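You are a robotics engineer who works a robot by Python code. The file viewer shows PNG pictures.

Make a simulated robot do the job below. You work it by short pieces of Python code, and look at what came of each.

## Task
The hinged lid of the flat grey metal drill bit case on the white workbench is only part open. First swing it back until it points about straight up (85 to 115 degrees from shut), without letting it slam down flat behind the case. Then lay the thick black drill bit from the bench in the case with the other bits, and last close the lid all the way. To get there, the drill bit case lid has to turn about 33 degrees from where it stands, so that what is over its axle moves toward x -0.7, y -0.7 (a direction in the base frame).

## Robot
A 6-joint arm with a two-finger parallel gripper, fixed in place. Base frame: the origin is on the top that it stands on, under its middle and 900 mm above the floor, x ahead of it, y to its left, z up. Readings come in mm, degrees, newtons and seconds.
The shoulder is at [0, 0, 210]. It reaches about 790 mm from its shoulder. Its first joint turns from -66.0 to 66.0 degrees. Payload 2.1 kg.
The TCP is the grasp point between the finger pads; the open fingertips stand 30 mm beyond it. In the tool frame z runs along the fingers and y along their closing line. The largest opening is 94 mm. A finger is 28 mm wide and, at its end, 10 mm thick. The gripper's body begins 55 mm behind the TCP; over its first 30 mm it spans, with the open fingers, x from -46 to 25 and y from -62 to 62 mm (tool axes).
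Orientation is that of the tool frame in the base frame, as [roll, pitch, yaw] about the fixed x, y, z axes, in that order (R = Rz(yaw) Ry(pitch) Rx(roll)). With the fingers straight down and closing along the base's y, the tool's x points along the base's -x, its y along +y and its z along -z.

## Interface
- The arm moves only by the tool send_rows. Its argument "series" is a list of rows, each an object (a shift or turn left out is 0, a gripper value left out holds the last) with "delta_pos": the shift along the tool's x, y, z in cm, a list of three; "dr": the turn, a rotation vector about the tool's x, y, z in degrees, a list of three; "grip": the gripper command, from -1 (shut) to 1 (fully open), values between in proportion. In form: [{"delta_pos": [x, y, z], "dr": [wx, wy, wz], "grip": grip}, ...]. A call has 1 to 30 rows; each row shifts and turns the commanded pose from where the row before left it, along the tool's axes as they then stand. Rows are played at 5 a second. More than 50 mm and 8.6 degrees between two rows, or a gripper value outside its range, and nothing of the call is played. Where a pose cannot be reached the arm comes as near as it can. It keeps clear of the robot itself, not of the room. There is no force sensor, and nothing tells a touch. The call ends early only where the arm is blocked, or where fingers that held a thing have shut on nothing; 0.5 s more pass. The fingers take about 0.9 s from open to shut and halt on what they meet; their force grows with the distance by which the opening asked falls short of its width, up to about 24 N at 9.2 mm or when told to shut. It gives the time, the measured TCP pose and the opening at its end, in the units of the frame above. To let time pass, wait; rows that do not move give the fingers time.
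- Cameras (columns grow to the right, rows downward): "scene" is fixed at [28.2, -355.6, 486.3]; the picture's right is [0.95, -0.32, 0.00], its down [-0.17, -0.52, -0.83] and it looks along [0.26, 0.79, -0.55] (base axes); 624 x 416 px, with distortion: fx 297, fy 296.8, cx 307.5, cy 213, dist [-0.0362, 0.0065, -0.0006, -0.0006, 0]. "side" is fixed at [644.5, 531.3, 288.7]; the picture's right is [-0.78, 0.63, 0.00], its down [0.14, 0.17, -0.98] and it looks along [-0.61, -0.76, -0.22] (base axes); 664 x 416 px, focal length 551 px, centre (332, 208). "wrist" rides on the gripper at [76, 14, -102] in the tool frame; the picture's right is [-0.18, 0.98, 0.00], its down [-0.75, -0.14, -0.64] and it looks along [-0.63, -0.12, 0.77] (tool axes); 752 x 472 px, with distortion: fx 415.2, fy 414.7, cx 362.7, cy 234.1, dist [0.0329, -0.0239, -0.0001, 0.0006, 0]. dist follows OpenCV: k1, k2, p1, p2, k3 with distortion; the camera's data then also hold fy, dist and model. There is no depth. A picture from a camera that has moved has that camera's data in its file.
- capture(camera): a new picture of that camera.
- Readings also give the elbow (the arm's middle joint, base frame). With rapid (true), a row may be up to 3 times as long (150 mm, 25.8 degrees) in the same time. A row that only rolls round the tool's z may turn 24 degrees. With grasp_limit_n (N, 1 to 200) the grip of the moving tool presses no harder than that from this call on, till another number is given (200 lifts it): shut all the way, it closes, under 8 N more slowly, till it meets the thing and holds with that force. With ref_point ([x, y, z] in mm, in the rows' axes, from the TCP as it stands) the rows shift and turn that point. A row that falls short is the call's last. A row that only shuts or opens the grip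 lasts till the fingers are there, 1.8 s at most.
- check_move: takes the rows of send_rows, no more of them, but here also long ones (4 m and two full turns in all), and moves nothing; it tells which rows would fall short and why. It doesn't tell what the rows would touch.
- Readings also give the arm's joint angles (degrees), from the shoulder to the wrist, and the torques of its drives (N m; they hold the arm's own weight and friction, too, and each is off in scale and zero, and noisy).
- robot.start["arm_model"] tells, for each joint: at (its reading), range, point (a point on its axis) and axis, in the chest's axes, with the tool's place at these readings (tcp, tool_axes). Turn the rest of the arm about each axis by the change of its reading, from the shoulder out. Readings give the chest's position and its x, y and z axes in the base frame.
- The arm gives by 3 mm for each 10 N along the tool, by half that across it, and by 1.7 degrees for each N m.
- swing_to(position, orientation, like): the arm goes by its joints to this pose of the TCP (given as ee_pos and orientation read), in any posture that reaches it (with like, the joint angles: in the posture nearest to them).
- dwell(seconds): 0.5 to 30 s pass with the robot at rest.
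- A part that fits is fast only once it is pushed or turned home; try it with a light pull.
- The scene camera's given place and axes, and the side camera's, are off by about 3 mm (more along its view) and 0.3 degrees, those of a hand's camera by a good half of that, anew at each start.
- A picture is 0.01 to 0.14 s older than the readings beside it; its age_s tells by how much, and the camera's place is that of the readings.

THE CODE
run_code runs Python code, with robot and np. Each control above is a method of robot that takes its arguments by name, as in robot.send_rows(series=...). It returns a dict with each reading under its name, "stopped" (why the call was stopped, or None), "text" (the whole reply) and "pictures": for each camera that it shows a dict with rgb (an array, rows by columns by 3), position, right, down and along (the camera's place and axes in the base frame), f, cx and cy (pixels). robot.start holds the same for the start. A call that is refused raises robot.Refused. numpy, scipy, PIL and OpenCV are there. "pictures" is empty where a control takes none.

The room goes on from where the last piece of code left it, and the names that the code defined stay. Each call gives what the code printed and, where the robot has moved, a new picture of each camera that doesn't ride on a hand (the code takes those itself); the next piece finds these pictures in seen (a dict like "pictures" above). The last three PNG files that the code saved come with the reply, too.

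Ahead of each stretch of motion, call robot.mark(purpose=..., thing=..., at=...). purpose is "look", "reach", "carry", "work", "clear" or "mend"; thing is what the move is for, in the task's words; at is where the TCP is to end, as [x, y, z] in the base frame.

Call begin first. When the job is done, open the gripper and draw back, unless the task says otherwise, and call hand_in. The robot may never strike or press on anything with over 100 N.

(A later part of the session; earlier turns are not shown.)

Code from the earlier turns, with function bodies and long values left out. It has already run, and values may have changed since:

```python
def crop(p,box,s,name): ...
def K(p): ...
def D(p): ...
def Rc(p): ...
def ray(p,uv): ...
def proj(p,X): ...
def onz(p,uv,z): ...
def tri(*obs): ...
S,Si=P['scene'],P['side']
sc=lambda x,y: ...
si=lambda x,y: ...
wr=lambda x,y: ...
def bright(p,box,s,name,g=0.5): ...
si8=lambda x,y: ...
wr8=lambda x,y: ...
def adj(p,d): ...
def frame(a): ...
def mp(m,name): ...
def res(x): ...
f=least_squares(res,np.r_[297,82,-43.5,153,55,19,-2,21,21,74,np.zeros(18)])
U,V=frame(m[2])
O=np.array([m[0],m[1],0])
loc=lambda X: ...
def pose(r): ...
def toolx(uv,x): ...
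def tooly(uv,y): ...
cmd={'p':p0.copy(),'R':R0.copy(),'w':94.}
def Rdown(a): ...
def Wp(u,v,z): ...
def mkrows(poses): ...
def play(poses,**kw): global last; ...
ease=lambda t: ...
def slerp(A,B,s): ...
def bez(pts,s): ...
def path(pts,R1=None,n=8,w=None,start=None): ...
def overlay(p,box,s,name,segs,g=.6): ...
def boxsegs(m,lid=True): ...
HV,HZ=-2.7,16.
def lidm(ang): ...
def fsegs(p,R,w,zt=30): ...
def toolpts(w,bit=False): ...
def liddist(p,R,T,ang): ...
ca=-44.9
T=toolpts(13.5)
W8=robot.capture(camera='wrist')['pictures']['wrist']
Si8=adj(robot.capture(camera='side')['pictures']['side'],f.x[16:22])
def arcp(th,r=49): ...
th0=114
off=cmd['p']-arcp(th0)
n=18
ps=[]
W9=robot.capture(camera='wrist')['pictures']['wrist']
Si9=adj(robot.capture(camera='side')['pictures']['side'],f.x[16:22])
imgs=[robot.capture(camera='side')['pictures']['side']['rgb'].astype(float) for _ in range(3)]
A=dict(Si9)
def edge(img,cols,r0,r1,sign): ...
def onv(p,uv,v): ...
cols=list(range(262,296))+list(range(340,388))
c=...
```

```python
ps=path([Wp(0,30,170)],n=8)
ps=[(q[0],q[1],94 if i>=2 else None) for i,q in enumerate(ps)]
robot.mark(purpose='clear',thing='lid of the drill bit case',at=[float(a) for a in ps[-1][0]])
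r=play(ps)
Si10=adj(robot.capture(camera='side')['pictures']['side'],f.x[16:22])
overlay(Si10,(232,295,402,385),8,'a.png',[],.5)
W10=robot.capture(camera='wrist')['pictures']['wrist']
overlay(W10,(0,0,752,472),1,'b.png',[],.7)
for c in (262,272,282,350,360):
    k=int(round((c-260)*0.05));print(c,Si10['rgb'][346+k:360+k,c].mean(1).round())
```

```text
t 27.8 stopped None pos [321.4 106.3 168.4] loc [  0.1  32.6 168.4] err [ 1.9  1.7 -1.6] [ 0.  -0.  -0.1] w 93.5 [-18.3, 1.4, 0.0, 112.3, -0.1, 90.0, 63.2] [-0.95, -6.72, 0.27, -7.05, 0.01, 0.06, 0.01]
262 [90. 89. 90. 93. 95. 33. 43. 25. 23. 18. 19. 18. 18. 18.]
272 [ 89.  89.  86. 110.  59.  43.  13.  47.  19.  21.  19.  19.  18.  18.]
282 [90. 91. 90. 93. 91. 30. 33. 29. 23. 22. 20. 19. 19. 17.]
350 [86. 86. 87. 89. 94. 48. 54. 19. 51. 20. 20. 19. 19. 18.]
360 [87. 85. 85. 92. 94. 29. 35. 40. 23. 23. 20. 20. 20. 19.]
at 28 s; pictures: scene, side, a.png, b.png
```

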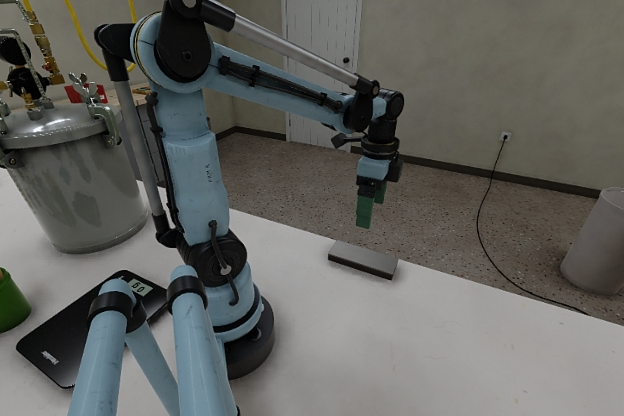

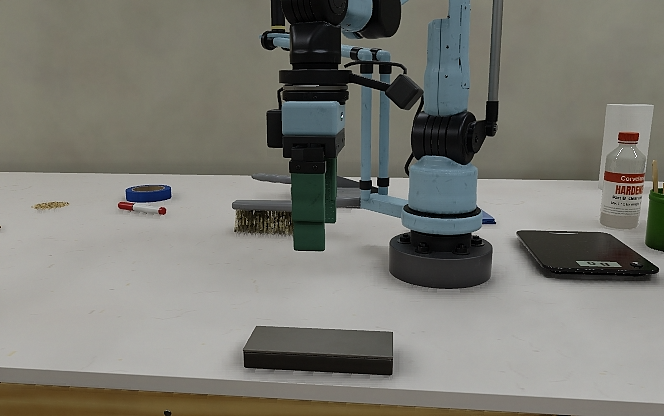

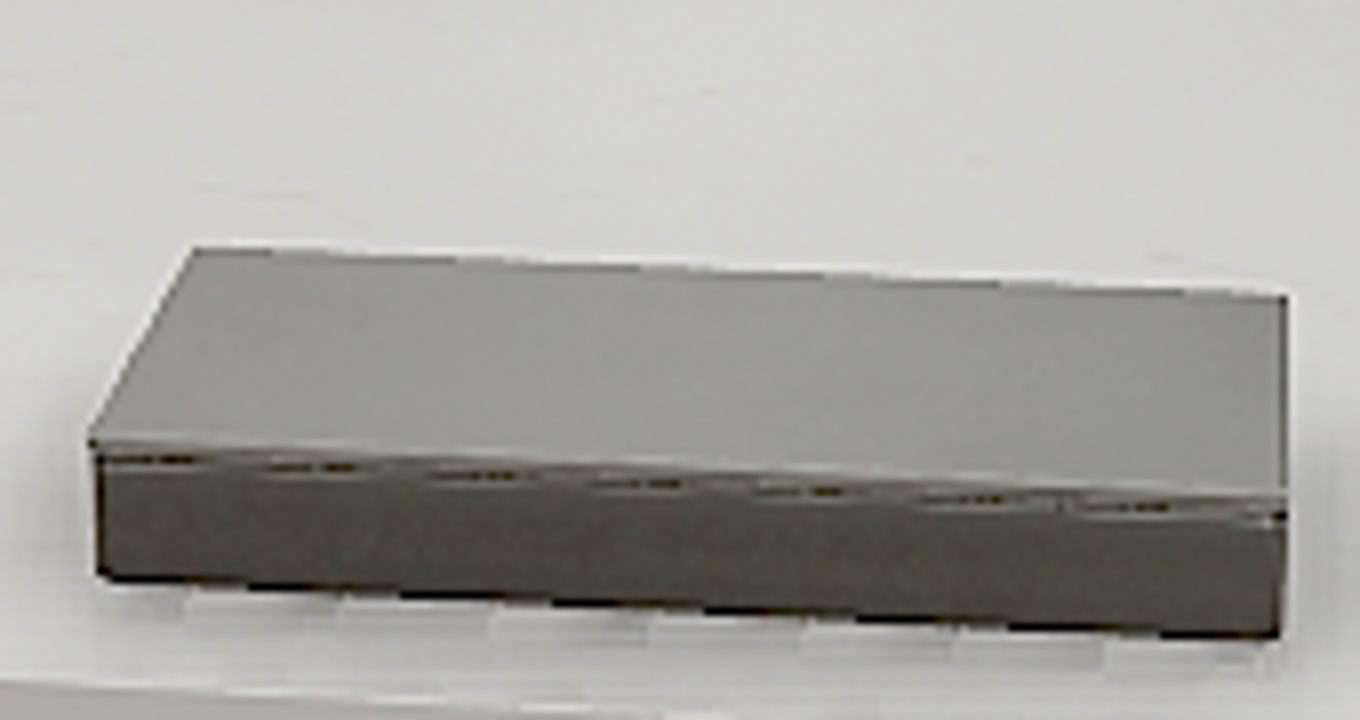

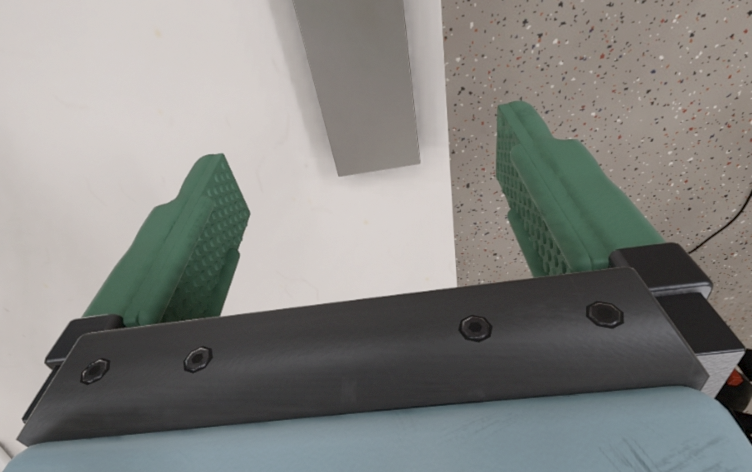

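Request:
hand_in()

```text
Handed in.
```

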